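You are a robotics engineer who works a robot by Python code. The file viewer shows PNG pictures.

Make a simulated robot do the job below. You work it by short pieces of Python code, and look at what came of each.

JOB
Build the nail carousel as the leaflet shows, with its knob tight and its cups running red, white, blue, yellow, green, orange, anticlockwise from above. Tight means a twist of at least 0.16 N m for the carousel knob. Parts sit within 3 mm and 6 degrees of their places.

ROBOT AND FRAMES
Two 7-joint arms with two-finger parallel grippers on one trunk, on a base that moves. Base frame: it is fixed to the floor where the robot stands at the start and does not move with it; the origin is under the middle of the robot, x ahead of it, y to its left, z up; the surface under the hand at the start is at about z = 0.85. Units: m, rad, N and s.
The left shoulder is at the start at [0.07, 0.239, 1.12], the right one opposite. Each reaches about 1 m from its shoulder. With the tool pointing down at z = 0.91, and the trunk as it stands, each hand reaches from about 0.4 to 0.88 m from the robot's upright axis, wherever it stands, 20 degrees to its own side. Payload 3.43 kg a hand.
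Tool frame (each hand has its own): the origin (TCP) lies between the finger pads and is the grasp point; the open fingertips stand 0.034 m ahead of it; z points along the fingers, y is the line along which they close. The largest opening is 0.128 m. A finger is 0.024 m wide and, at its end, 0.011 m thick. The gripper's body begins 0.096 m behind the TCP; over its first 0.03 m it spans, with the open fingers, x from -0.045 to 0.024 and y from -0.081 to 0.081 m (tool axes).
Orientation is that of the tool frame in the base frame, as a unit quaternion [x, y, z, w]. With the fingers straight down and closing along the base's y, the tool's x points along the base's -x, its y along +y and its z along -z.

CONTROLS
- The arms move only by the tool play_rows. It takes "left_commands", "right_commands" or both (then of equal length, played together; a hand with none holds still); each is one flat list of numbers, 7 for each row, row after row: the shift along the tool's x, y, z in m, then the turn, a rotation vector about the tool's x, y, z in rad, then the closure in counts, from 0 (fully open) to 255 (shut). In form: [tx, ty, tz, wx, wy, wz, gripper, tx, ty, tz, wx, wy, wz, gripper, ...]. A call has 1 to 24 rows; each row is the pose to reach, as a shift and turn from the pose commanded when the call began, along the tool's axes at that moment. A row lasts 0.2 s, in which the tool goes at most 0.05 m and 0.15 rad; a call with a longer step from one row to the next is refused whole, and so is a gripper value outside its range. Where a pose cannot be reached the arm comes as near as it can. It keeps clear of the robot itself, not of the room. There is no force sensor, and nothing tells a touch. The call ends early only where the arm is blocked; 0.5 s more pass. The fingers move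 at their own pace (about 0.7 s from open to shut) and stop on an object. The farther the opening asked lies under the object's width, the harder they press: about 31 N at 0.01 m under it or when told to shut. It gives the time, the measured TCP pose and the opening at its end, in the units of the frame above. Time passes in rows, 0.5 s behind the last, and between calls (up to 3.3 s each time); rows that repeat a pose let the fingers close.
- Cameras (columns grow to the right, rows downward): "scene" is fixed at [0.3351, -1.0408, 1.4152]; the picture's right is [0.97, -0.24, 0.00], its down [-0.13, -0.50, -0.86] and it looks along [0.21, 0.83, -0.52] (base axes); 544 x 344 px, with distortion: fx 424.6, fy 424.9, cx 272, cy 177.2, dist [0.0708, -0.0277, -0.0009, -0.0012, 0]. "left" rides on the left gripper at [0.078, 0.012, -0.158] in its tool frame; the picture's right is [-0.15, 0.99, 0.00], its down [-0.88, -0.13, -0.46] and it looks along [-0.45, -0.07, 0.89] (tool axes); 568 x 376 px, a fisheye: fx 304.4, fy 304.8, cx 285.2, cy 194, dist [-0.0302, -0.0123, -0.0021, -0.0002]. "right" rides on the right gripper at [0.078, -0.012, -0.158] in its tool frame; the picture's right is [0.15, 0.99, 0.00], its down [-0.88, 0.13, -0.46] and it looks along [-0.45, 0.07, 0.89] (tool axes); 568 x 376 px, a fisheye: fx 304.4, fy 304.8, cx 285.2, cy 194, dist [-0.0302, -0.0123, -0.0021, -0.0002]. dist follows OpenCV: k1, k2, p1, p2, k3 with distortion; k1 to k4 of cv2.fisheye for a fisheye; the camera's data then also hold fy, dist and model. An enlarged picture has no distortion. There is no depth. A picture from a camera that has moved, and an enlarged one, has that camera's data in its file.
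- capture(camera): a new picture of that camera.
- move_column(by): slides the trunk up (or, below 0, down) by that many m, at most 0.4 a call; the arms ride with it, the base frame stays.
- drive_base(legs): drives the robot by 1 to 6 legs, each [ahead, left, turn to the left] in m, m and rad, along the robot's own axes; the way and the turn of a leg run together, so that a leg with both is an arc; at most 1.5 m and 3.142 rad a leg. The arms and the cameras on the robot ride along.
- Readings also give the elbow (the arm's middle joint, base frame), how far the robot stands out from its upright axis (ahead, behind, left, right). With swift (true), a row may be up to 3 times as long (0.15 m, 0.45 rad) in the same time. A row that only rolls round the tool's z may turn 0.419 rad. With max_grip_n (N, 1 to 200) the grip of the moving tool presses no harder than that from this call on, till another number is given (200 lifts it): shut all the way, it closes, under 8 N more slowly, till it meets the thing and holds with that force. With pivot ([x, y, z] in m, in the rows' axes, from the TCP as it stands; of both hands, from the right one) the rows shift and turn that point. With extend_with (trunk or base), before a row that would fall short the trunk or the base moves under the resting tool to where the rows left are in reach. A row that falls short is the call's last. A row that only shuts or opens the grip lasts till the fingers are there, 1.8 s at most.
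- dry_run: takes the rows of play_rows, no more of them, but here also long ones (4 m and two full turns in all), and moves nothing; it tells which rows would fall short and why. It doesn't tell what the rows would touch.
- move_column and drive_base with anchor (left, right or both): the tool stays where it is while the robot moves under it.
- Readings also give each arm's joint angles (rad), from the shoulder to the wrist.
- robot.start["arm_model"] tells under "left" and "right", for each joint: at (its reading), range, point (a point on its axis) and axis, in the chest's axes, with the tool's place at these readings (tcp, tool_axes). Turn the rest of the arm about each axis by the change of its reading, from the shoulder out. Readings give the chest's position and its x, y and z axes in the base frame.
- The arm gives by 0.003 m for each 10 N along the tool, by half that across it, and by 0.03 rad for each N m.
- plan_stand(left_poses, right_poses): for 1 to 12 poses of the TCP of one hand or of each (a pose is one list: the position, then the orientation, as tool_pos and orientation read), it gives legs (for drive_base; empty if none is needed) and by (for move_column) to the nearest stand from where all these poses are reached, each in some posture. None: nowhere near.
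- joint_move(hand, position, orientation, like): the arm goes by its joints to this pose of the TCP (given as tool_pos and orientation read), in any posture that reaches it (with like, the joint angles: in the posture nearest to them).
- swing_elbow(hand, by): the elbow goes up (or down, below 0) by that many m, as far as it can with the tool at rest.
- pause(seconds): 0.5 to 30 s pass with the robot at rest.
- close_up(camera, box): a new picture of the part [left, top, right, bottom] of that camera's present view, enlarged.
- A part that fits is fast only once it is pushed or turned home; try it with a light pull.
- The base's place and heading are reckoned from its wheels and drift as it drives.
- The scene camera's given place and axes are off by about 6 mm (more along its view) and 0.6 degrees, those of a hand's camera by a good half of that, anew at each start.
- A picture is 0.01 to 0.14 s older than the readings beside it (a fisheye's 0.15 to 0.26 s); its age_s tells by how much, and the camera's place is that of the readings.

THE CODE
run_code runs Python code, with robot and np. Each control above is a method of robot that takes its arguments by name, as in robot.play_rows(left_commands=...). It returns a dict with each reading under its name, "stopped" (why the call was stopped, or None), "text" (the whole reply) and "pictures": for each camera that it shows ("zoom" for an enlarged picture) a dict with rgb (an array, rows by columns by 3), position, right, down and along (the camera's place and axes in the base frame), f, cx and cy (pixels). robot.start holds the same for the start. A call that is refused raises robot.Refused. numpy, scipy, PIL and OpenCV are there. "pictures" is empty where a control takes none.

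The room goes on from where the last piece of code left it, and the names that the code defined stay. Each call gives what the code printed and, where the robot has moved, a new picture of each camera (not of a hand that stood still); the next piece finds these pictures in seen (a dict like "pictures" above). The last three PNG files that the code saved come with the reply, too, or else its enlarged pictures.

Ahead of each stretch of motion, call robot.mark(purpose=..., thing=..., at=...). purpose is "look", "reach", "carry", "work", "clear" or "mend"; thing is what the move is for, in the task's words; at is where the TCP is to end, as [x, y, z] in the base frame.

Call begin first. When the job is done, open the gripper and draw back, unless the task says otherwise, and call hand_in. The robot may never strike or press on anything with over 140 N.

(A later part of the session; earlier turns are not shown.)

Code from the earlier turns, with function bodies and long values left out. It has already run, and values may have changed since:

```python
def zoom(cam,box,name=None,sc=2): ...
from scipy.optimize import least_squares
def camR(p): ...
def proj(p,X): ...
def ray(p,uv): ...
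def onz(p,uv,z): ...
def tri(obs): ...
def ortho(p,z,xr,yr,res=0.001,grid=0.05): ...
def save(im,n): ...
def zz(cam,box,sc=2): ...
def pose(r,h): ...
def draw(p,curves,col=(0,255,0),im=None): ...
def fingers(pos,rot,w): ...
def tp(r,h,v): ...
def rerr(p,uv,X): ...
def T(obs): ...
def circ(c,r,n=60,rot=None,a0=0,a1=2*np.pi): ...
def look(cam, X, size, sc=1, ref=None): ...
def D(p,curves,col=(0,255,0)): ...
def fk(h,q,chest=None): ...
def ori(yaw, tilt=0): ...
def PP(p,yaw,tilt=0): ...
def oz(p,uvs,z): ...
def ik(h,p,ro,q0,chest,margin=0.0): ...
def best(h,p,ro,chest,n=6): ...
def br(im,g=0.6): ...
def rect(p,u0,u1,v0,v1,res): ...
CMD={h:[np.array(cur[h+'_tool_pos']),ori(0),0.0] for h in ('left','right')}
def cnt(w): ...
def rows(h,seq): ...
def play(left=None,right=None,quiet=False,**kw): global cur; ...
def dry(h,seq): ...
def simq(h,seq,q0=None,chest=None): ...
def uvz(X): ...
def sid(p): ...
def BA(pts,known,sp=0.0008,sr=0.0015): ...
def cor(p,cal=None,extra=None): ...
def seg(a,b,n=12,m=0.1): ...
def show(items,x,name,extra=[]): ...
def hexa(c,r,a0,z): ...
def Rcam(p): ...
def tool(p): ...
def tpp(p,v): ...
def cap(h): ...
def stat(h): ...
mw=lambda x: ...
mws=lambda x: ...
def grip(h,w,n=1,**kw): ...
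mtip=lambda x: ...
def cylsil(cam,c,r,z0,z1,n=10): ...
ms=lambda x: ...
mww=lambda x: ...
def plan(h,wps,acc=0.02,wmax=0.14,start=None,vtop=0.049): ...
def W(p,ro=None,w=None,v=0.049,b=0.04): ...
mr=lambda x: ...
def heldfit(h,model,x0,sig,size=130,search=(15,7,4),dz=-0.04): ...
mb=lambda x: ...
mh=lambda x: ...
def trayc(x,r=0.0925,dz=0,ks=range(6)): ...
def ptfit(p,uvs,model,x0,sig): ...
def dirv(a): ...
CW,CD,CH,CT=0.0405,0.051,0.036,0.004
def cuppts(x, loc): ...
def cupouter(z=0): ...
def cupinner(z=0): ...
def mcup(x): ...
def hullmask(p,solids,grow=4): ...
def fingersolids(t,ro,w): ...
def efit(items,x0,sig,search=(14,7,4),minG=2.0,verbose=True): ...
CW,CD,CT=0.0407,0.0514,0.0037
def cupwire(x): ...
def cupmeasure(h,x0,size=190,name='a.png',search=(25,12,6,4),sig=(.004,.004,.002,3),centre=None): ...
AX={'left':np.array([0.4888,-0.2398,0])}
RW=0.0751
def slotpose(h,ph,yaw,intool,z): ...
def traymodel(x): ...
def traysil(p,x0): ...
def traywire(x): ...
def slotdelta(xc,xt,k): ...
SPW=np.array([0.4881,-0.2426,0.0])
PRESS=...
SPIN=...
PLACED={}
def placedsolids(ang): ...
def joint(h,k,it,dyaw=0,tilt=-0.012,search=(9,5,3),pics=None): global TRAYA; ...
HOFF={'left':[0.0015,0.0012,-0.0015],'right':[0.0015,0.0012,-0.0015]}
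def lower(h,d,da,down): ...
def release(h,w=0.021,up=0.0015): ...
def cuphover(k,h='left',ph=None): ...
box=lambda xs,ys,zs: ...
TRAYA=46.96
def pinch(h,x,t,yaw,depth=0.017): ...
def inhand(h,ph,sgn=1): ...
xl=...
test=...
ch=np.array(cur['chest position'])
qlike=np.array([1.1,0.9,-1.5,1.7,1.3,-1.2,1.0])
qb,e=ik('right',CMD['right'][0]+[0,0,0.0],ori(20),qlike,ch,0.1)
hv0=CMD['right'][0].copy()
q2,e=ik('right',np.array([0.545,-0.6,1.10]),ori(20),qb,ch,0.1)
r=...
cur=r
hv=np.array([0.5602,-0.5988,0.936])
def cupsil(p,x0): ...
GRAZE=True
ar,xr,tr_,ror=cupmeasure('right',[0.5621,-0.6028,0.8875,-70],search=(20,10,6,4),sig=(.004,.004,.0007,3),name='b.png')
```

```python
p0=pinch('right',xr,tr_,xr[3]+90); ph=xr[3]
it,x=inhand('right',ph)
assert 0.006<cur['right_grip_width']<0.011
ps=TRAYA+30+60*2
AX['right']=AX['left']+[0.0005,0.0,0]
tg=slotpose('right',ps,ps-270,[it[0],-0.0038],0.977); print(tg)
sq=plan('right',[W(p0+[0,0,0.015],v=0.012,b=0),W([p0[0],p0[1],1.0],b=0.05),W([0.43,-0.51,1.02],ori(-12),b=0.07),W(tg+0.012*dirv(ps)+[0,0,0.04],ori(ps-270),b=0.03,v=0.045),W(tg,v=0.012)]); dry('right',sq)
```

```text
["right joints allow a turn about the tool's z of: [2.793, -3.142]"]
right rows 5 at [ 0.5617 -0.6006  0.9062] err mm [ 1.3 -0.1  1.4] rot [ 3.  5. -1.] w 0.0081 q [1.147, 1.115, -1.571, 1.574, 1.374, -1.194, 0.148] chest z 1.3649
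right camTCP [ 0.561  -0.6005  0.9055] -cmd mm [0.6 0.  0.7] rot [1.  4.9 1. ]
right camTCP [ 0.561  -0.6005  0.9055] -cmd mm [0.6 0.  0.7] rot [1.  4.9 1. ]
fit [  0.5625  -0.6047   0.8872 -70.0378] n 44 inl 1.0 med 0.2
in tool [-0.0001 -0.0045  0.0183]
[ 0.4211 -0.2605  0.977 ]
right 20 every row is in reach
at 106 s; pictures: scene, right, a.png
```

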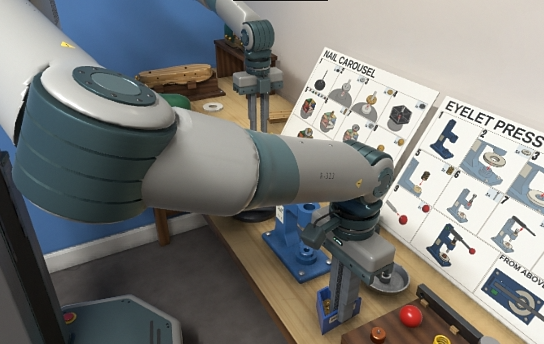

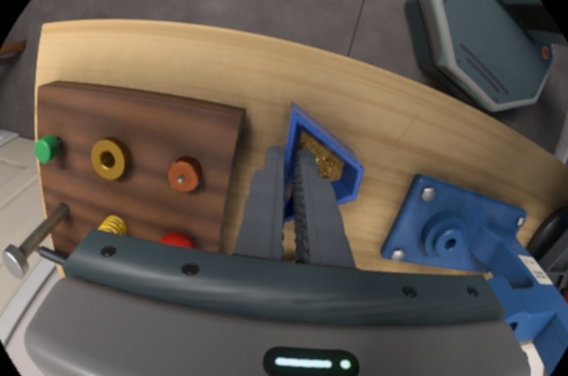

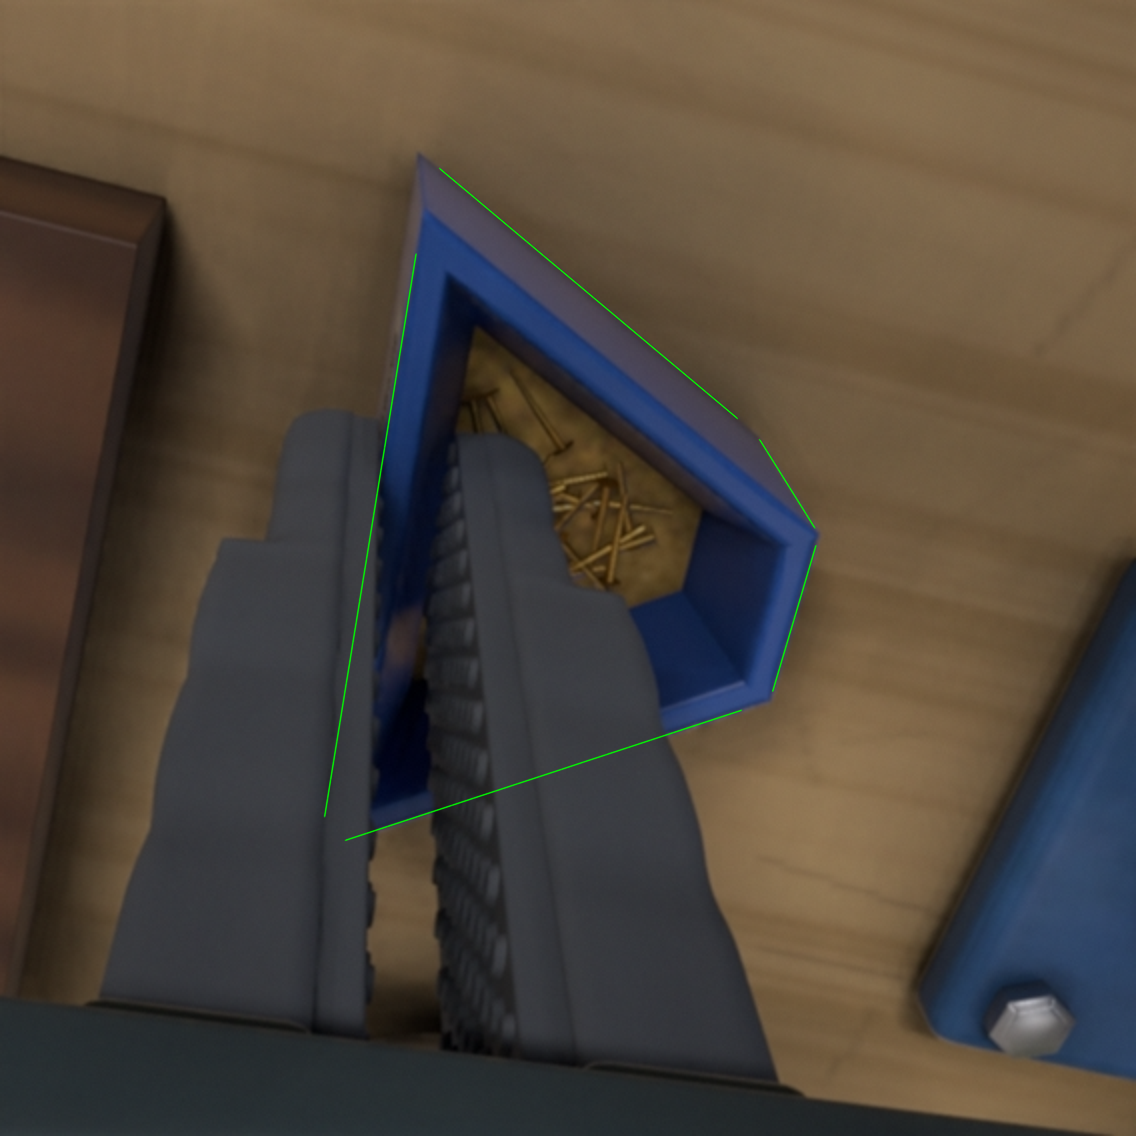

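```python
robot.mark(purpose='carry',thing='blue cup',at=list(tg-[0,0,0.017]))
itb=it.copy()
play(right=sq)
def single(h,k,it,ztray,tilt=-0.025,search=(9,5,3),size=300):
    p,t,ro=stat(h); ph=TRAYA+30+60*k; hoff=np.array(HOFF[h])
    a=look(h,SPW+0.03*dirv(ph)+[0,0,0.92],size,2)
    c0=np.array([*(t+ro.apply(it)),ph,tilt,0]); t0=np.array([*(SPW+hoff)[:2],ztray,TRAYA])
    fs=fingersolids(t,ro,cur[h+'_grip_width']); pl=[s_+hoff for s_ in placedsolids(TRAYA)]
    ac=dict(a,mask=hullmask(a,fs)); at=dict(a,mask=hullmask(a,fs+[s_+hoff for s_ in PRESS[:1]+SPIN]+pl+[np.vstack(cupwire(c0))],10))
    m1=cupsil(a,c0); m2=traysil(a,t0)
    xc=efit([(ac,lambda x:m1([x[0],x[1],c0[2],*x[2:]]))],np.delete(c0,2),[.002,.002,1.5,.015,.004],search,minG=1.0); xc=np.insert(xc,2,c0[2])
    xt=efit([(at,lambda x:m2([x[0],x[1],ztray,x[2]]))],np.delete(t0,2),[.003,.003,2],(16,)+search,minG=1.0); xt=np.insert(xt,2,ztray)
    print('in tool',ro.inv().apply(xc[:3]-t))
    save(draw(cor(a),traywire(xt),(255,255,0),D(a,m1(xc))),'a.png')
    d,da=slotdelta(xc,xt,k); return d,da,xc,xt,a
GRAZE=False
d,da,xc,xt,a=single('right',2,[itb[0],-0.0038,itb[2]+0.0005],0.9145)
```

```text
["right joints allow a turn about the tool's z of: [0.175, -6.109]"]
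right rows 20 at [ 0.4214 -0.2616  0.9786] err mm [ 0.3 -1.1  1.6] rot [4. 2. 5.] w 0.0077 q [1.122, 0.693, -1.518, 2.283, 1.155, -1.613, 2.843] chest z 1.363
right camTCP [ 0.4208 -0.2599  0.9783] -cmd mm [-0.3  0.6  1.3] rot [3.5 4.3 1.5]
fit [  0.4181  -0.2612 196.8926  -0.0672  -0.0178] n 47 inl 0.96 med 0.22
fit [ 0.4889 -0.243  46.3859] n 57 inl 0.67 med 0.52
in tool [-0.0006 -0.003   0.0188]
shift mm [ 1.25 -2.94] radial -0.37 tang 3.18 turn -0.51 bottom over rim 9.1
at 111 s; pictures: scene, right, a.png
```

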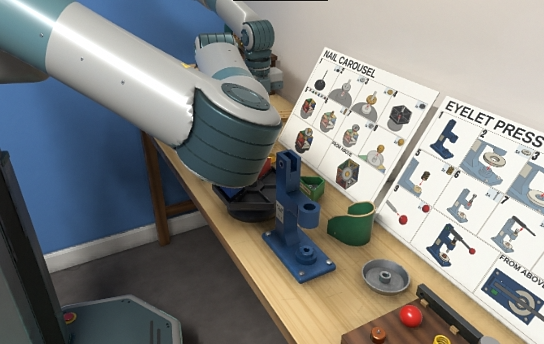

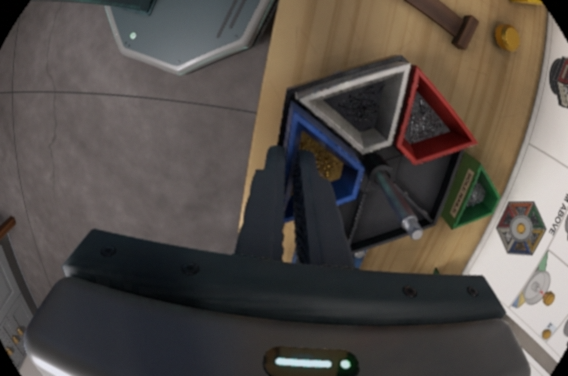

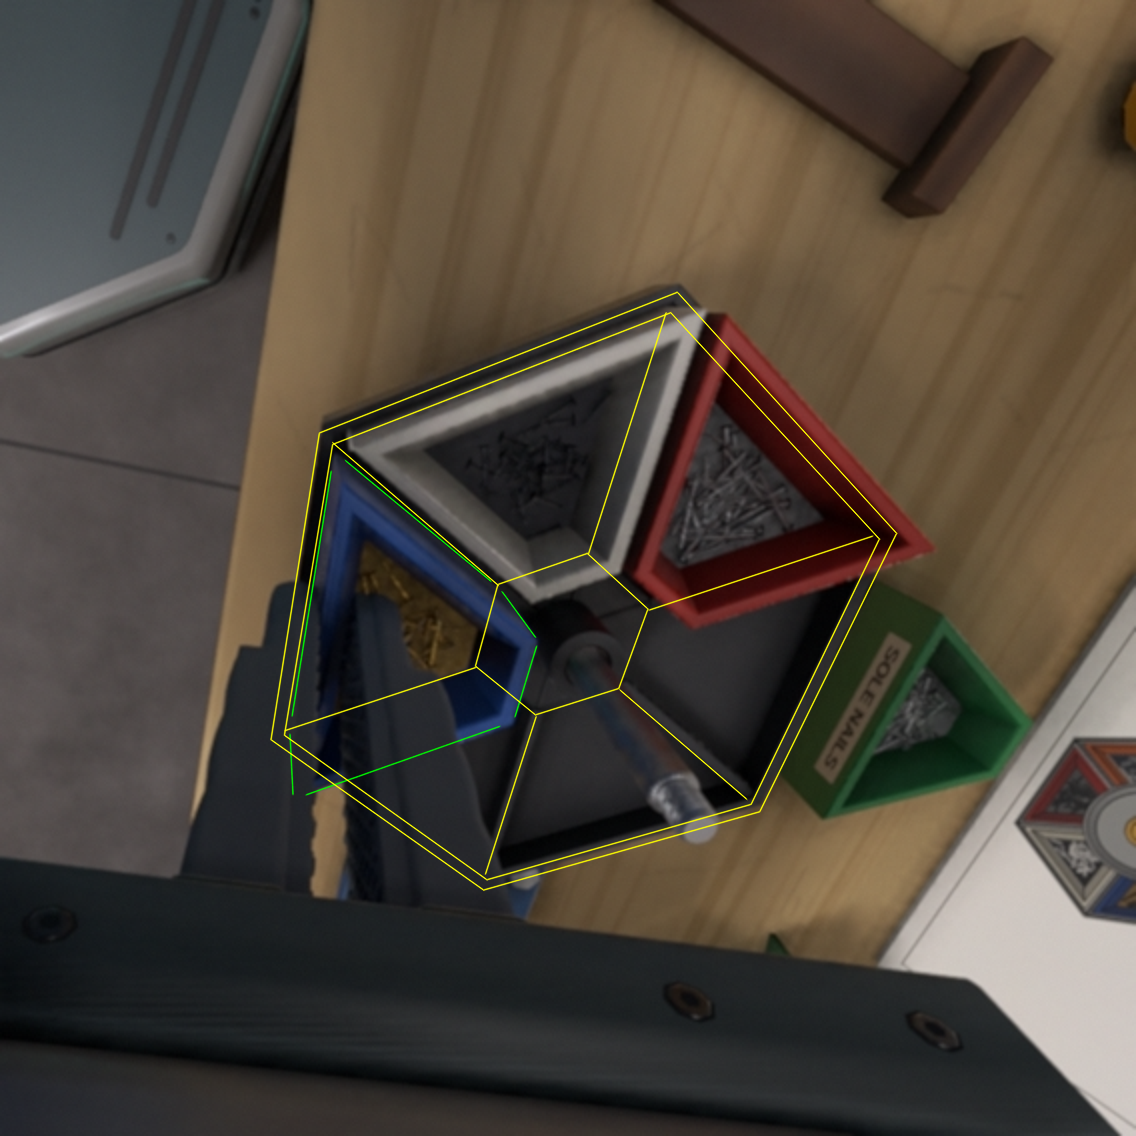

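```python
a=look('right',[0.462,-0.235,0.93],190,2); a['rgb']=br(a['rgb'],0.65); save(a['rgb'],'a.png')
b=look('scene',[0.46,-0.26,0.92],80,2); b['rgb']=br(b['rgb'],0.7); save(b['rgb'],'b.png')
```

```text
at 111 s; pictures: a.png, b.png
```

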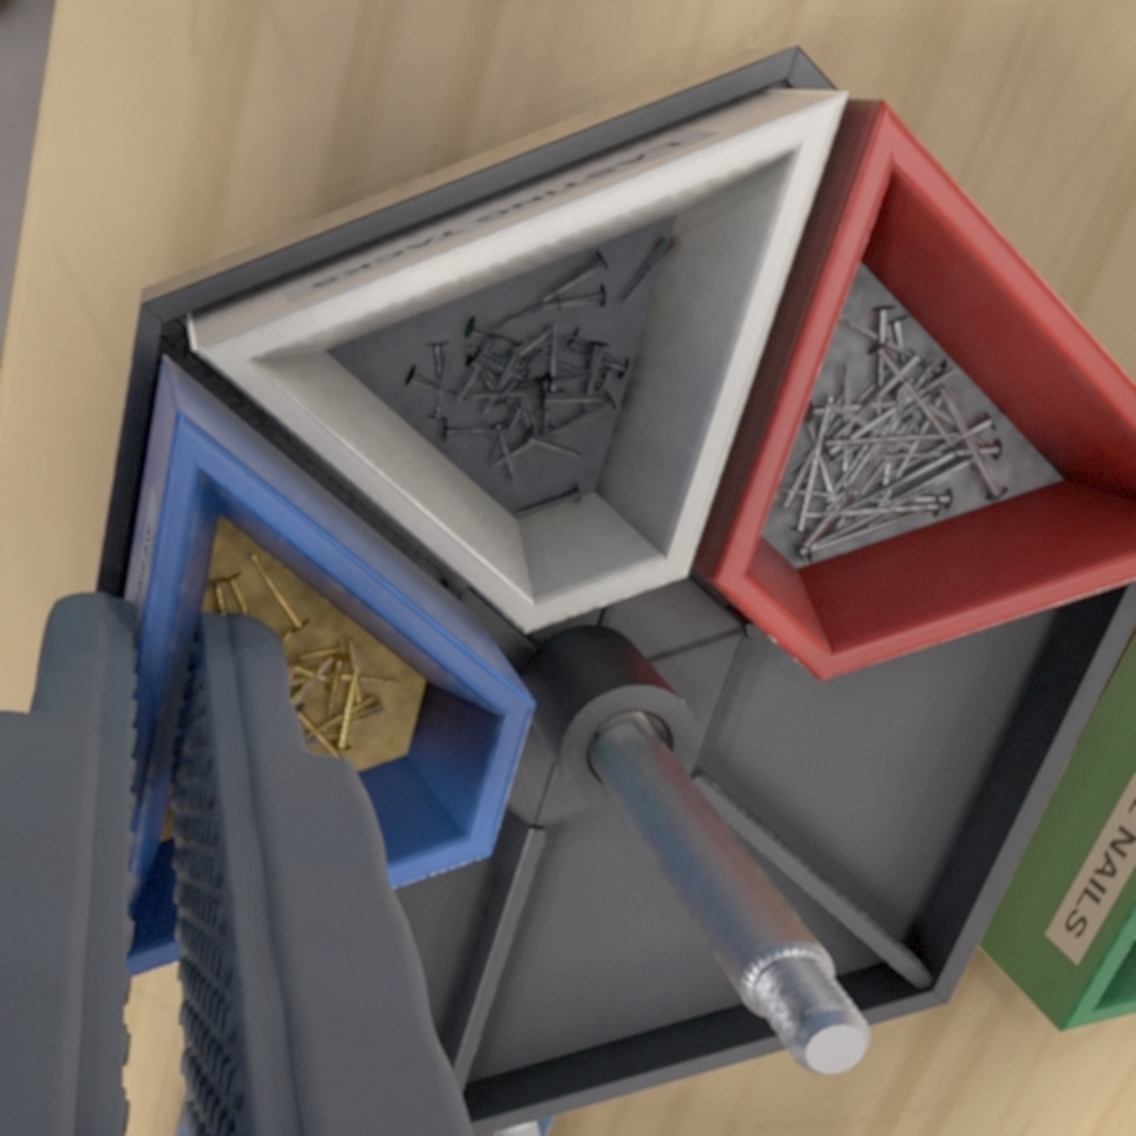

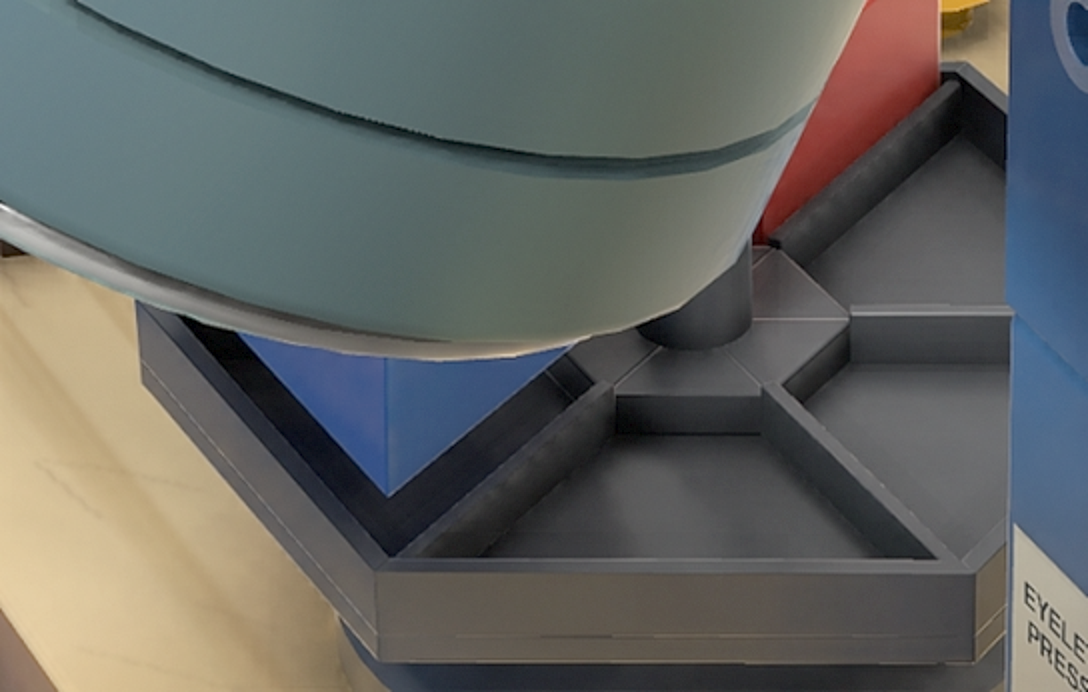

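```python
NW=CW-CD*0.57735
def pjoint(h,k,it,hand,scene,a,b,tilt=-0.03):
    # obs: (kind, data, uv); kinds: 'cup' local point, 'tray' (r, corner index, dz), 'axis' z, 'cupedge' (p,q)
    p,t,ro=stat(h); ph=TRAYA+30+60*k; hoff=np.array(HOFF[h])
    x0=np.r_[t+ro.apply(it)-hoff,ph,tilt,0, SPW[:2],0.9143,TRAYA, hoff, 0,0]
    sig=np.array([.003,.003,.002,1.5,.03,.01,.0005,.0005,.0006,2,.003,.003,.002,.01,.01])
    ca,cb=cor(a),(cor(b) if b is not None else None)
    def pt(x,kind,dat):
        if kind=='cup': return cuppts(x[:6],dat)
        if kind=='tray': return trayc([*x[6:10],x[13],x[14]],dat[0],dat[2],[dat[1]])[0]
        if kind=='axis': return np.array([*SPW[:2],dat])
    def f(y):
        x=x0+y*sig; out=[]
        for c,obs,o,s_ in ((ca,hand,x[10:13],2.5),(cb,scene,np.zeros(3),2.0)):
            for kind,dat,uv in obs:
                if kind=='cupedge':
                    q=proj(c,cuppts(x[:6],dat)+o); e=(q[1]-q[0])/np.linalg.norm(q[1]-q[0]); v=np.array(uv)-q[0]; out.append([(e[0]*v[1]-e[1]*v[0])/s_])
                else: out.append((proj(c,pt(x,kind,dat)+o)-uv)/s_)
        out.append([(ro.inv().apply(x[:3]+x[10:13]-t)[2]-it[2])/0.001])
        return np.concatenate(out+[y])
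    s=least_squares(f,np.zeros(len(x0)),loss='soft_l1'); x=x0+s.x*sig
    print('res',s.fun[:-len(x0)].round(1)); print('cup',x[:6],'tray',x[6:10],x[13:],'off',x[10:13],'in tool',ro.inv().apply(x[:3]+x[10:13]-t))
    d,da=slotdelta(x[:6],x[6:10],k)
    nb=cuppts(x[:6],[-CD,0,-CH]); print('narrow bottom r',round(np.linalg.norm(nb[:2]-x[6:8])*1e3,1),'over rim',round((nb[2]-x[8])*1e3,1))
    return d,da,x
hand=[('tray',(0.0922,1,0),(797,46)),('tray',(0.0922,2,0),(143,303)),('tray',(0.0922,5,0),(947,1001)),('tray',(0.088,1,0),(791,82)),('tray',(0.088,2,0),(163,322)),('tray',(0.088,5,0),(934,990)),
 ('tray',(0,0,0.023),(629,752)),('axis',1.0114,(835,1048)),
 ('cup',[0,-CW,0],(180,412)),('cup',[0,-CW,-CH],(165,356)),('cup',[-CD,-NW,0],(536,704)),('cup',[-CD,NW,0],(490,856)),('cupedge',[[0,CW,0],[-CD,NW,0]],(150,969))]
scn=[('tray',(0.0922,3,0),(376,572)),('tray',(0.0922,4,0),(976,572)),('tray',(0.0922,0,0),(963,63)),('tray',(0.0922,2,0),(135,302)),
 ('cup',[0,CW,-CH],(388,497)),('cupedge',[[0,CW,-CH],[0,-CW,-CH]],(240,336)),('cupedge',[[0,CW,-CH],[-CD,NW,-CH]],(572,345))]
d,da,x=pjoint('right',2,[0,-0.0038,0.019],hand,scn,a,b,-0.05)
```

```text
right camTCP [ 0.4208 -0.2599  0.9783] -cmd mm [-0.3  0.6  1.3] rot [3.5 4.3 1.5]
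res [-0.1 -0.2 -0.7  0.3  0.4  0.8 -2.3 -0.5  0.4  0.6 -0.3  0.   0.3 -1.3
  1.5  0.  -0.1  0.1  0.4  0.5 -0.5  0.1  0.  -0.9 -0.3 -0.2  0.3 -0.3
  0.3  2.4 -0.2  0.3 -1.4 -0.3 -0.3 -0.4  0.   0.5]
cup [  0.4172  -0.2628   0.9593 196.9322  -0.0347  -0.0028] tray [ 0.4882 -0.2422  0.9142 46.3635] [-0.0033 -0.0033] off [ 0.0004  0.0013 -0.0005] in tool [-0.0007 -0.0035  0.0195]
shift mm [ 0.1  -0.28] radial -0.02 tang 0.3 turn -0.57 bottom over rim 9.2
narrow bottom r 23.8 over rim 7.4
at 111 s; pictures: none, as the robot has not moved
```

```python
TRAYA=46.4
lower('right',d,da,0.019)
a=look('right',[0.462,-0.235,0.93],190,2); a['rgb']=br(a['rgb'],0.65); save(a['rgb'],'a.png')
b=look('scene',[0.46,-0.26,0.92],80,2); b['rgb']=br(b['rgb'],0.7); save(b['rgb'],'b.png')
```

```text
["right joints allow a turn about the tool's z of: [0.175, -6.283]"]
right rows 5 at [ 0.4223 -0.2601  0.9599] err mm [1.1 0.7 1.9] rot [2. 3. 1.] w 0.0076 q [1.091, 0.691, -1.532, 2.26, 1.114, -1.595, 2.84] chest z 1.363
at 112 s; pictures: scene, right, a.png, b.png
```

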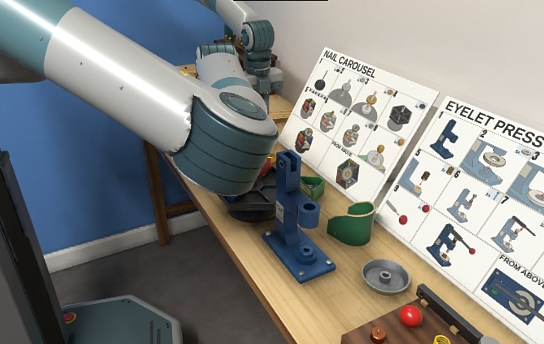

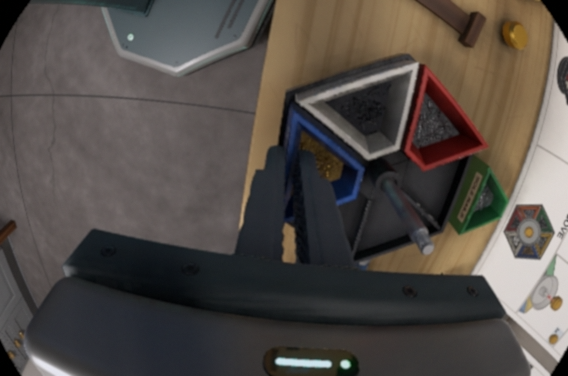

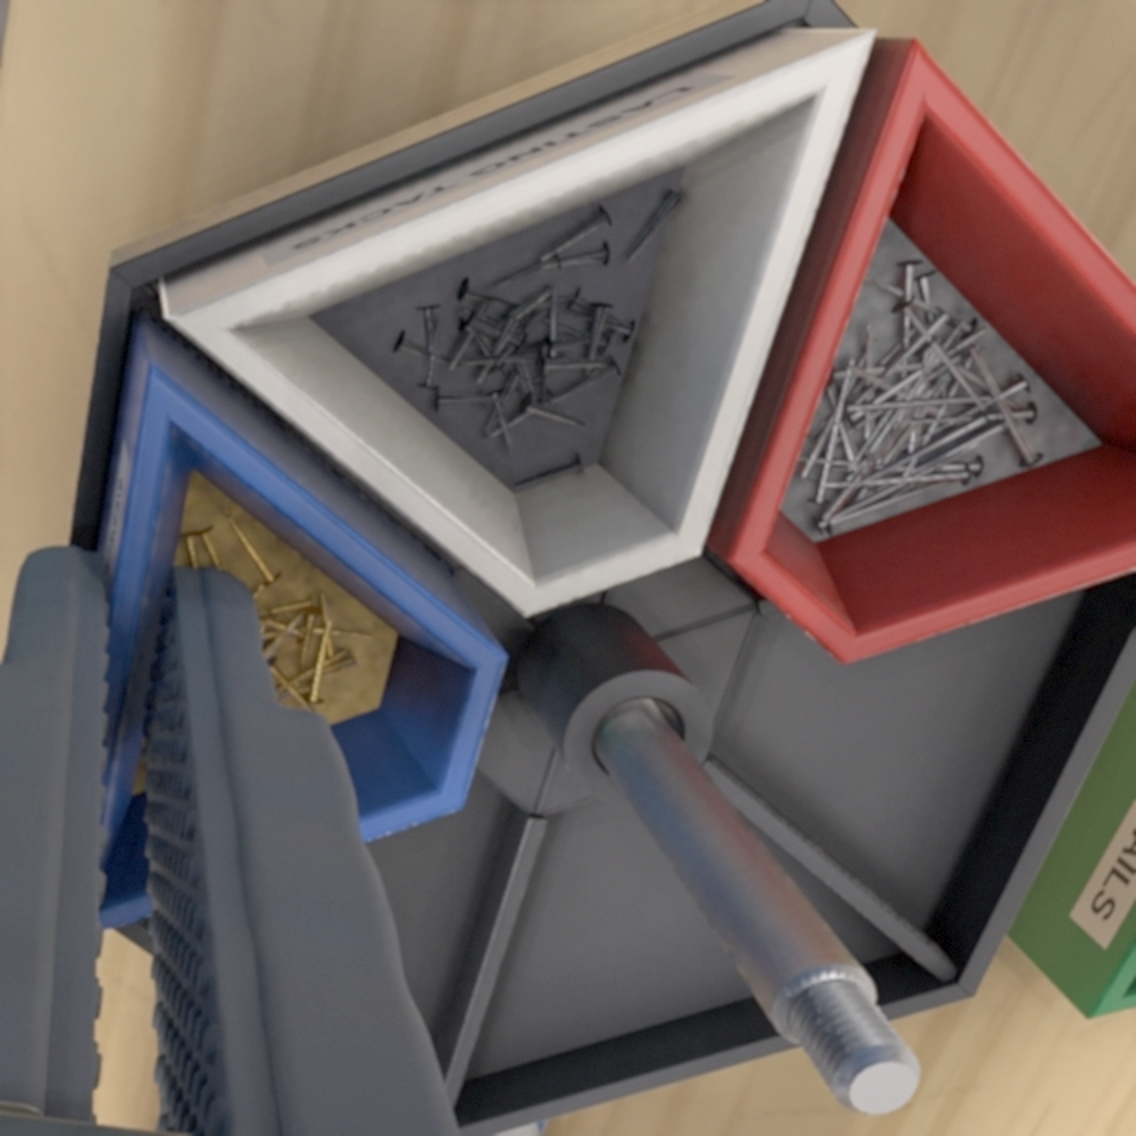

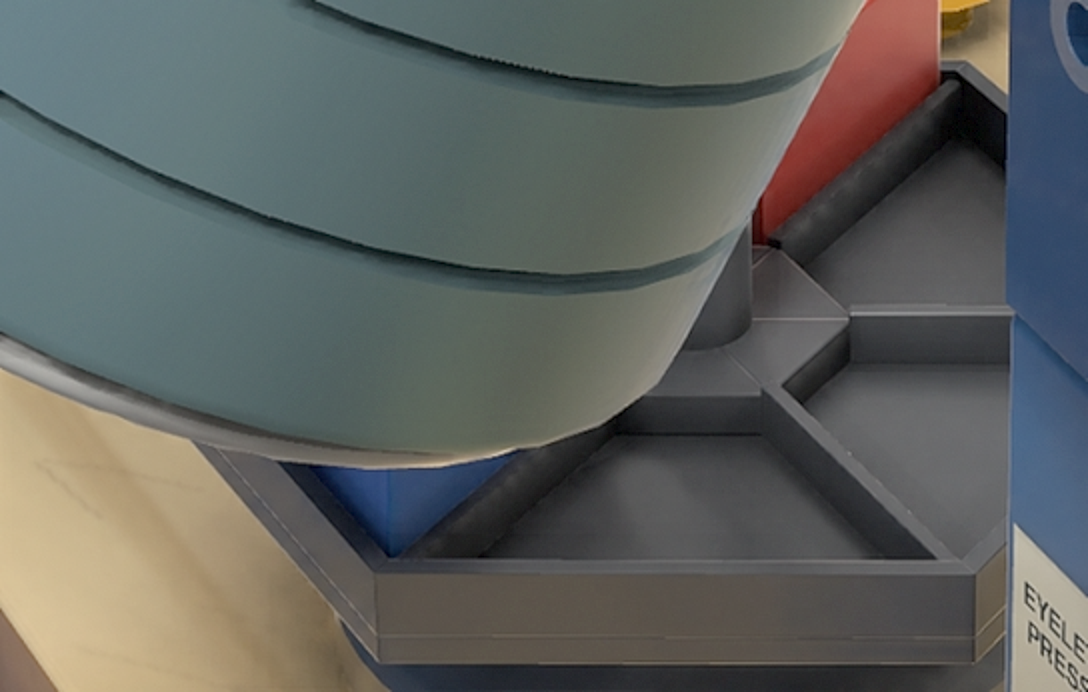

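```python
robot.mark(purpose='clear',thing='blue cup',at=[0.65,-0.53,1.12])
release('right',up=0.0005); PLACED['blue']=2
p0=CMD['right'][0]
sr=plan('right',[W([p0[0],p0[1],1.13],b=0.05),W([0.65,-0.53,1.13],ori(10),0.034)]); dry('right',sr)
play(right=sr)
robot.mark(purpose='reach',thing='yellow cup',at=[0.565,0.05,0.904])
GRAZE=True
al,xl,tl_,rol=cupmeasure('left',xl,search=(10,6,4),sig=(.003,.003,.0007,2),name='a.png'); print(xl[:3]-tl_)
p0=pinch('left',xl,tl_,xl[3]+90); ph=xl[3]
it,x=inhand('left',ph)
b=look('scene',[0.48,-0.24,0.93],115,2); save(b['rgb'],'b.png')
```

```text
open 0.0206
right 17 every row is in reach
["right joints allow a turn about the tool's z of: [2.618, -3.316]"]
right rows 17 at [ 0.6507 -0.5301  1.1294] err mm [ 0.7 -0.1 -0.6] rot [ 2.  2. -6.] w 0.0345 q [1.408, 0.946, -1.304, 1.522, 1.47, -1.698, 0.387] chest z 1.3648
left camTCP [0.5653 0.0491 0.9346] -cmd mm [-0.4 -1.8  0.6] rot [ 5.4 -4.4  1.3]
fit [   0.5608    0.0486    0.8873 -166.8636] n 76 inl 0.89 med 0.64
[-0.0045 -0.0005 -0.0474]
["left joints allow a turn about the tool's z of: [2.967, -3.665]"]
left rows 4 at [0.5654 0.0496 0.9055] err mm [ 0.  -1.8  1.9] rot [ 3. -2. -1.] w 0.0083 q [1.29, 0.586, -1.782, 1.756, 1.251, -1.267, -0.096] chest z 1.3648
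left camTCP [0.5653 0.0494 0.9042] -cmd mm [-0.  -1.9  0.6] rot [ 8.1 -5.7  1.7]
left camTCP [0.5653 0.0494 0.9042] -cmd mm [-0.  -1.9  0.6] rot [ 8.1 -5.7  1.7]
fit [   0.5613    0.0489    0.8866 -166.5704] n 63 inl 0.86 med 0.69
in tool [ 0.0003 -0.0042  0.0176]
at 119 s; pictures: scene, right, left, a.png, b.png
```

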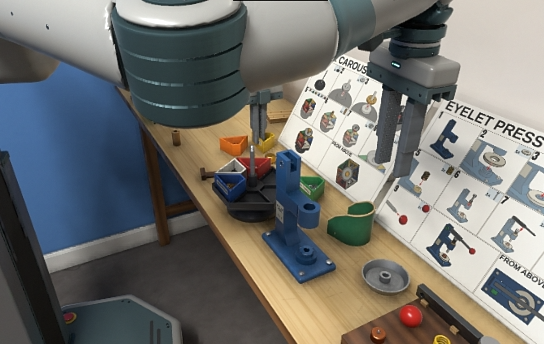

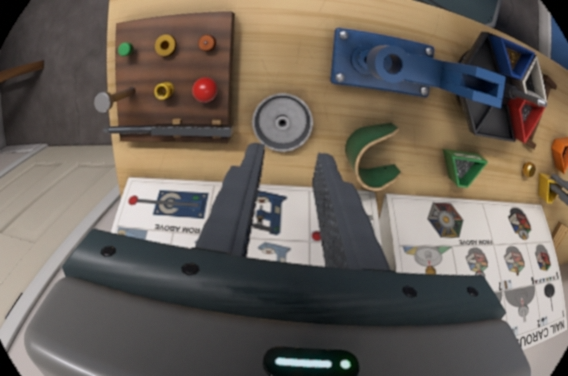

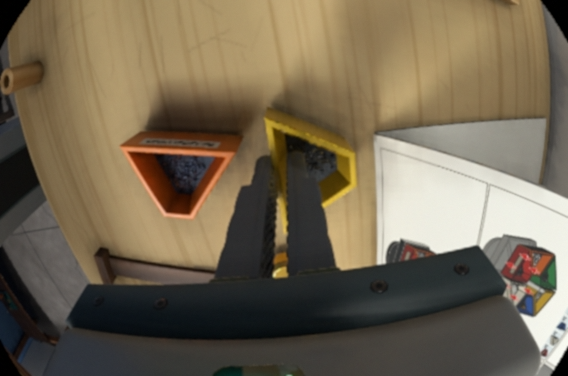

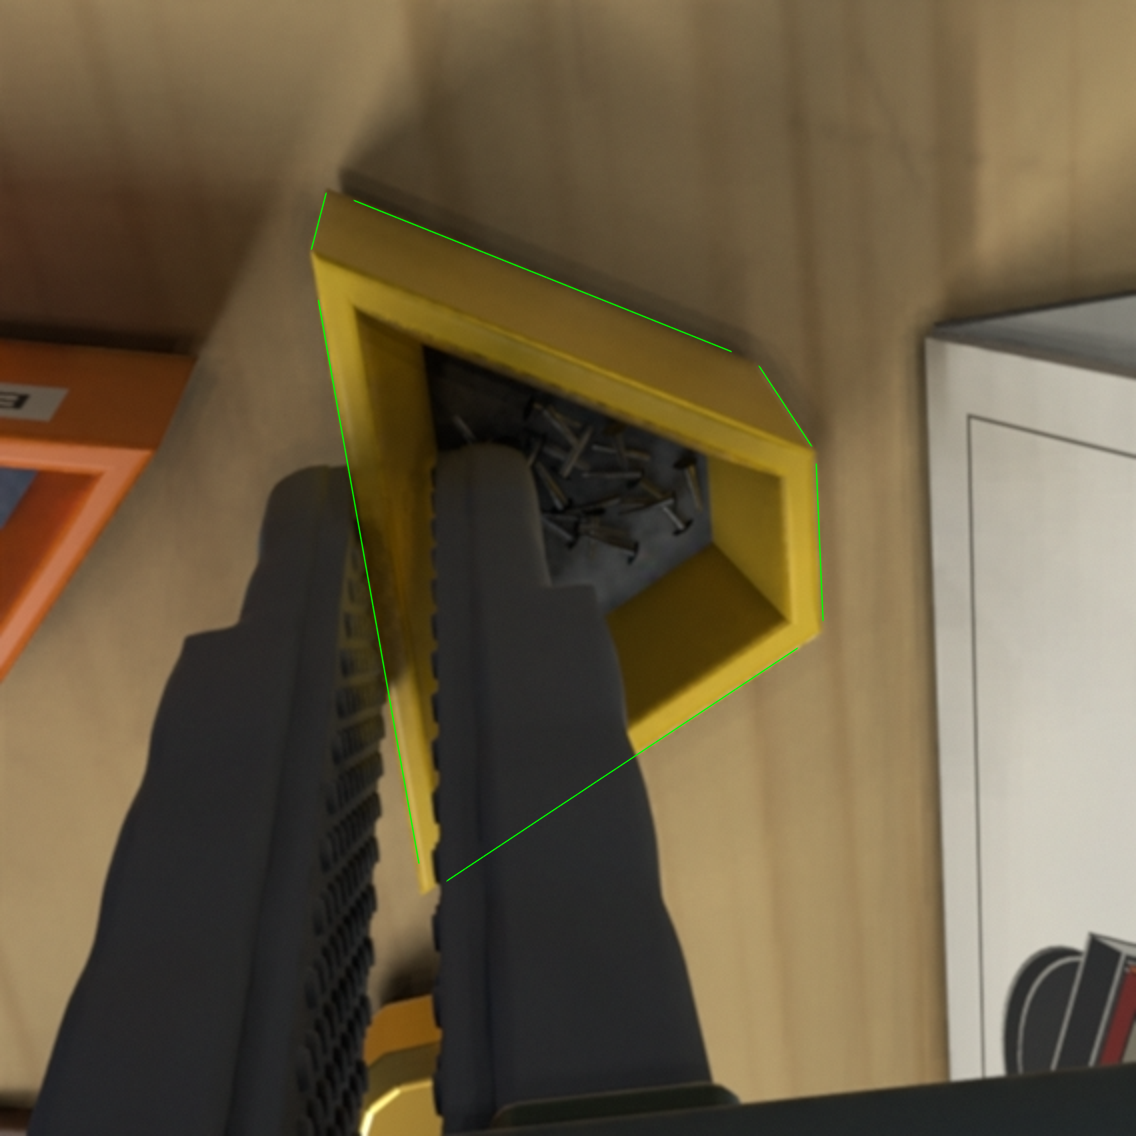

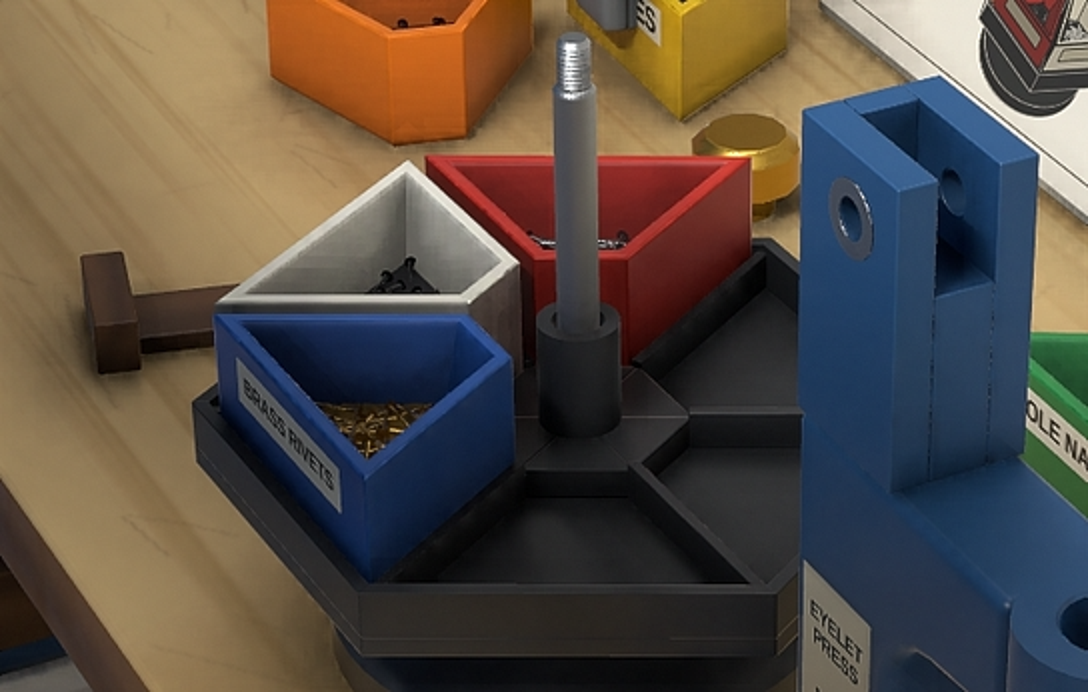

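```python
assert 0.006<cur['left_grip_width']<0.011
ity=it.copy(); ps=TRAYA+30+180
tg=slotpose('left',ps,ps-270,[it[0],-0.0038],0.976); print(tg)
sq=plan('left',[W(p0+[0,0,0.015],v=0.012,b=0),W([p0[0],p0[1],1.04],b=0.07),W([0.52,-0.13,1.10],ori(-45),b=0.08),W([*(tg+0.004*dirv(ps))[:2],1.10],ori(ps-270),b=0.025,v=0.045),W(tg+[0,0,0.03],v=0.03,b=0.01),W(tg,v=0.012)]); dry('left',sq)
print([s_[0].round(3) for s_ in sq[-11:]])
```

```text
[ 0.4723 -0.3092  0.976 ]
left 19 every row is in reach
[array([ 0.515, -0.148,  1.096]), array([ 0.504, -0.192,  1.1  ]), array([ 0.492, -0.235,  1.1  ]), array([ 0.481, -0.278,  1.1  ]), array([ 0.473, -0.308,  1.092]), array([ 0.472, -0.312,  1.063]), array([ 0.472, -0.31 ,  1.033]), array([ 0.472, -0.309,  1.009]), array([ 0.472, -0.309,  0.996]), array([ 0.472, -0.309,  0.984]), array([ 0.472, -0.309,  0.976])]
at 119 s; pictures: scene
```

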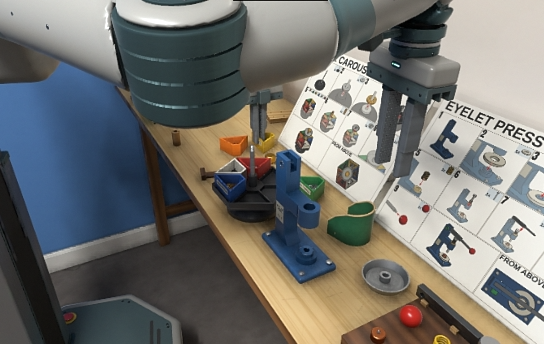

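```python
robot.mark(purpose='carry',thing='yellow cup',at=list(tg-[0,0,0.018]))
play(left=sq)
GRAZE=False
d,da,xc,xt,o,pp=joint('left',3,[ity[0],-0.0035,0.0185],tilt=-0.025)
a=look('left',[0.485,-0.265,0.93],200,2); a['rgb']=br(a['rgb'],0.65); save(a['rgb'],'c.png')
```

```text
["left joints allow a turn about the tool's z of: [4.363, -1.571]"]
left rows 19 at [ 0.4723 -0.3108  0.9746] err mm [ 0.  -1.6 -1.4] rot [ 2. -2.  3.] w 0.0079 q [1.354, -0.168, -1.745, 1.496, 1.36, -1.421, 1.463] chest z 1.3647
left camTCP [ 0.4726 -0.3103  0.9756] -cmd mm [ 0.3 -1.1 -0.4] rot [ 4.1 -4.1  2.2]
fit [  0.4686  -0.3234   0.9614 257.2888   0.0465  -0.0054   0.4874  -0.2491
   0.9183  46.3155   0.0034   0.0088  -0.0067] n 226 inl 0.85 med 0.36
in tool [-0.0004 -0.0044  0.0208]
shift mm [ 0.83 -0.37] radial 0.16 tang 0.9 turn -0.97 bottom over rim 7.2
at 123 s; pictures: scene, left, a.png, b.png, c.png
```

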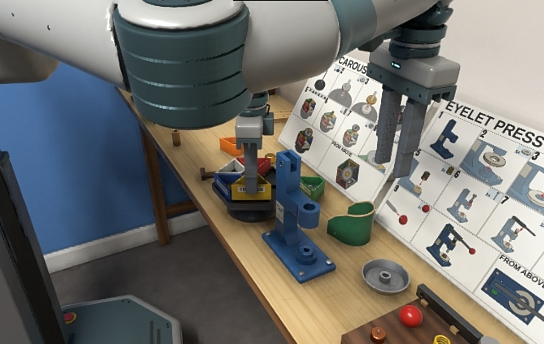

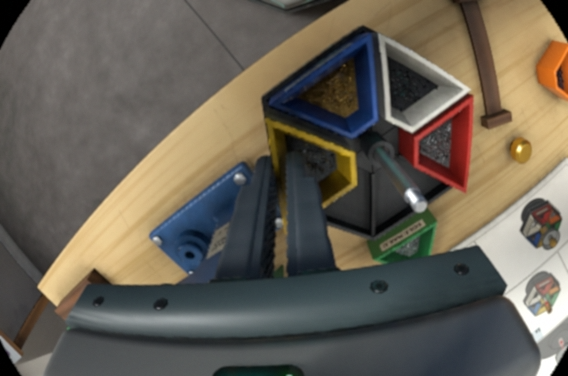

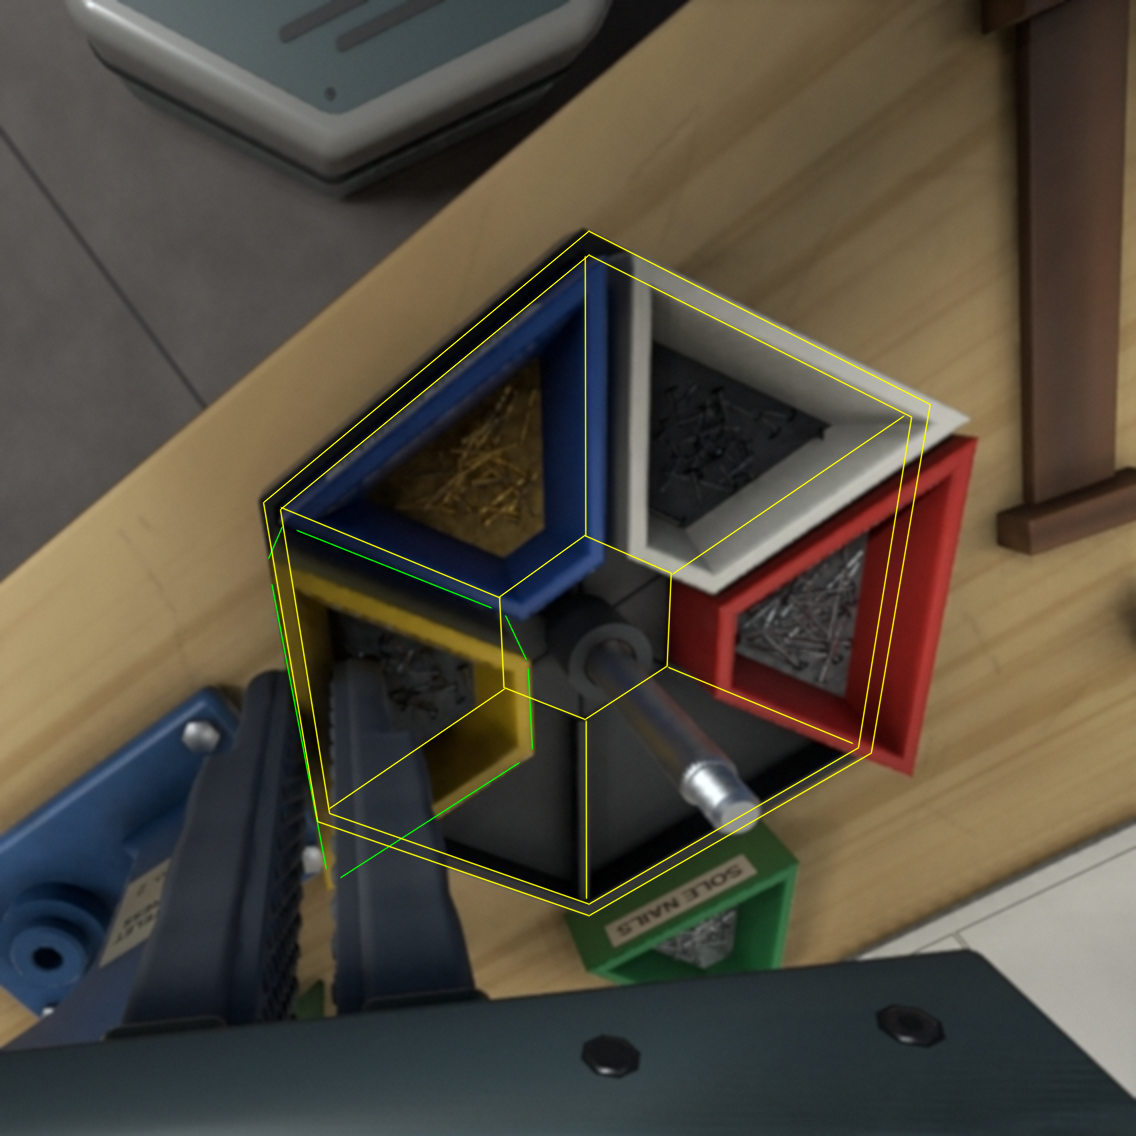

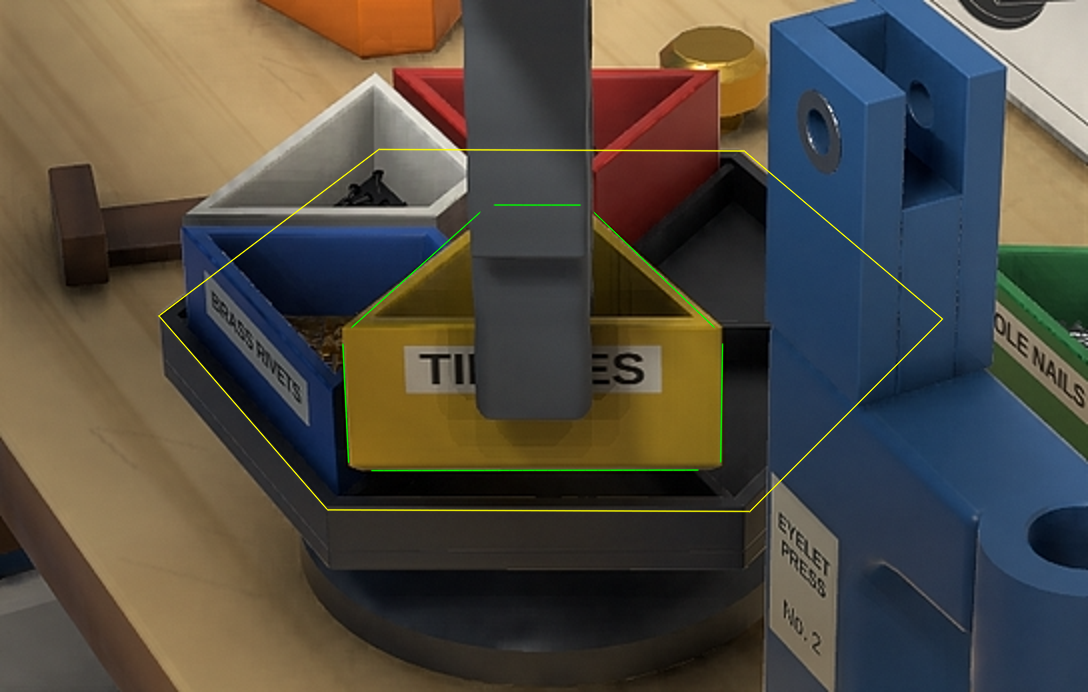

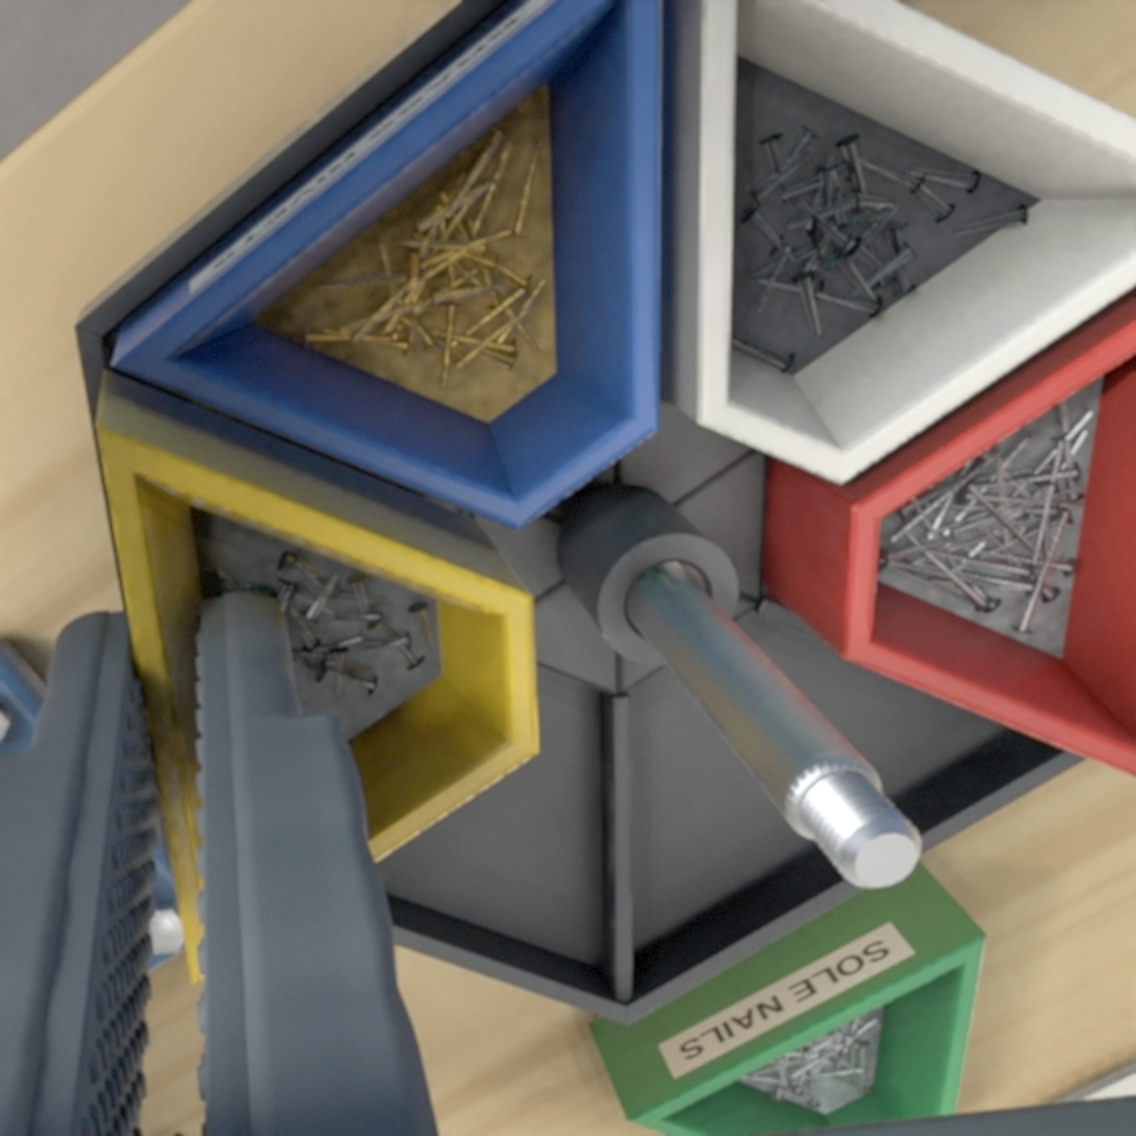

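```python
hand=[('tray',(0.0922,3,0),(77,327)),('tray',(0.0922,5,0),(628,1023)),('tray',(0.088,3,0),(104,337)),('tray',(0.088,5,0),(626,1000)),
 ('tray',(0,0,0.023),(668,597)),('axis',1.0114,(884,859)),
 ('cup',[0,-CW,0],(97,421)),('cup',[0,-CW,-CH],(108,372)),('cup',[-CD,-NW,0],(532,596)),('cup',[-CD,NW,0],(539,753)),('cup',[0,CW,0],(192,983)),('cupedge',[[0,CW,0],[-CD,NW,0]],(378,862))]
scn=[('tray',(0.0922,3,0),(329,510)),('tray',(0.0922,4,0),(748,511)),('tray',(0.0922,0,0),(738,152)),('tray',(0.0922,2,0),(163,317)),
 ('cup',[0,-CW,0],(342,326)),('cup',[0,CW,0],(722,326)),('cup',[0,-CW,-CH],(348,468)),('cup',[0,CW,-CH],(721,468)),('cupedge',[[0,-CW,0],[-CD,-NW,0]],(470,219)),('cupedge',[[0,CW,0],[-CD,NW,0]],(594,214))]
d,da,x=pjoint('left',3,[ity[0],-0.0035,0.0185],hand,scn,a,pp[1],-0.025)
```

```text
left camTCP [ 0.4726 -0.3103  0.9756] -cmd mm [ 0.3 -1.1 -0.4] rot [ 4.1 -4.1  2.2]
res [-0.2 -0.1 -0.1 -0.9 -0.3  0.3  0.6  1.  -0.2  1.4  3.2  0.2  0.   1.7
  0.  -1.  -0.2  0.6 -0.7 -0.7  0.1 -1.2  1.7 -0.1 -0.  -1.1 -0.2  0.3
  0.  -1.1  0.2  0.9 -0.  -1.  -0.6  1.8 -1.4 -0.4 -2.  -2.5 -0.4  0.4]
cup [  0.4702  -0.3151   0.9586 256.424   -0.0131   0.0069] tray [ 0.4883 -0.2422  0.9136 46.5063] [ 0.004  -0.0011] off [ 0.0014  0.0012 -0.0019] in tool [ 0.0001 -0.0039  0.0189]
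shift mm [0.42 0.42] radial -0.51 tang 0.31 turn 0.08 bottom over rim 9.0
narrow bottom r 24.2 over rim 8.3
at 123 s; pictures: none, as the robot has not moved
```

```python
lower('left',d,da,0.0188)
a=look('left',[0.485,-0.265,0.93],200,2); a['rgb']=br(a['rgb'],0.65); save(a['rgb'],'a.png')
b=look('scene',[0.48,-0.26,0.93],105,2); ps=46.5+210; save(D(b,cupwire([*(SPW+RW*dirv(ps)+[0,0,0.9404]),ps])[:1]),'b.png')
```

```text
["left joints allow a turn about the tool's z of: [4.363, -1.92]"]
left rows 5 at [ 0.4729 -0.3096  0.9587] err mm [ 0.2 -0.9  1.5] rot [ 4. -0. -1.] w 0.0079 q [1.33, -0.175, -1.761, 1.468, 1.34, -1.407, 1.45] chest z 1.3643
at 125 s; pictures: scene, left, a.png, b.png
```

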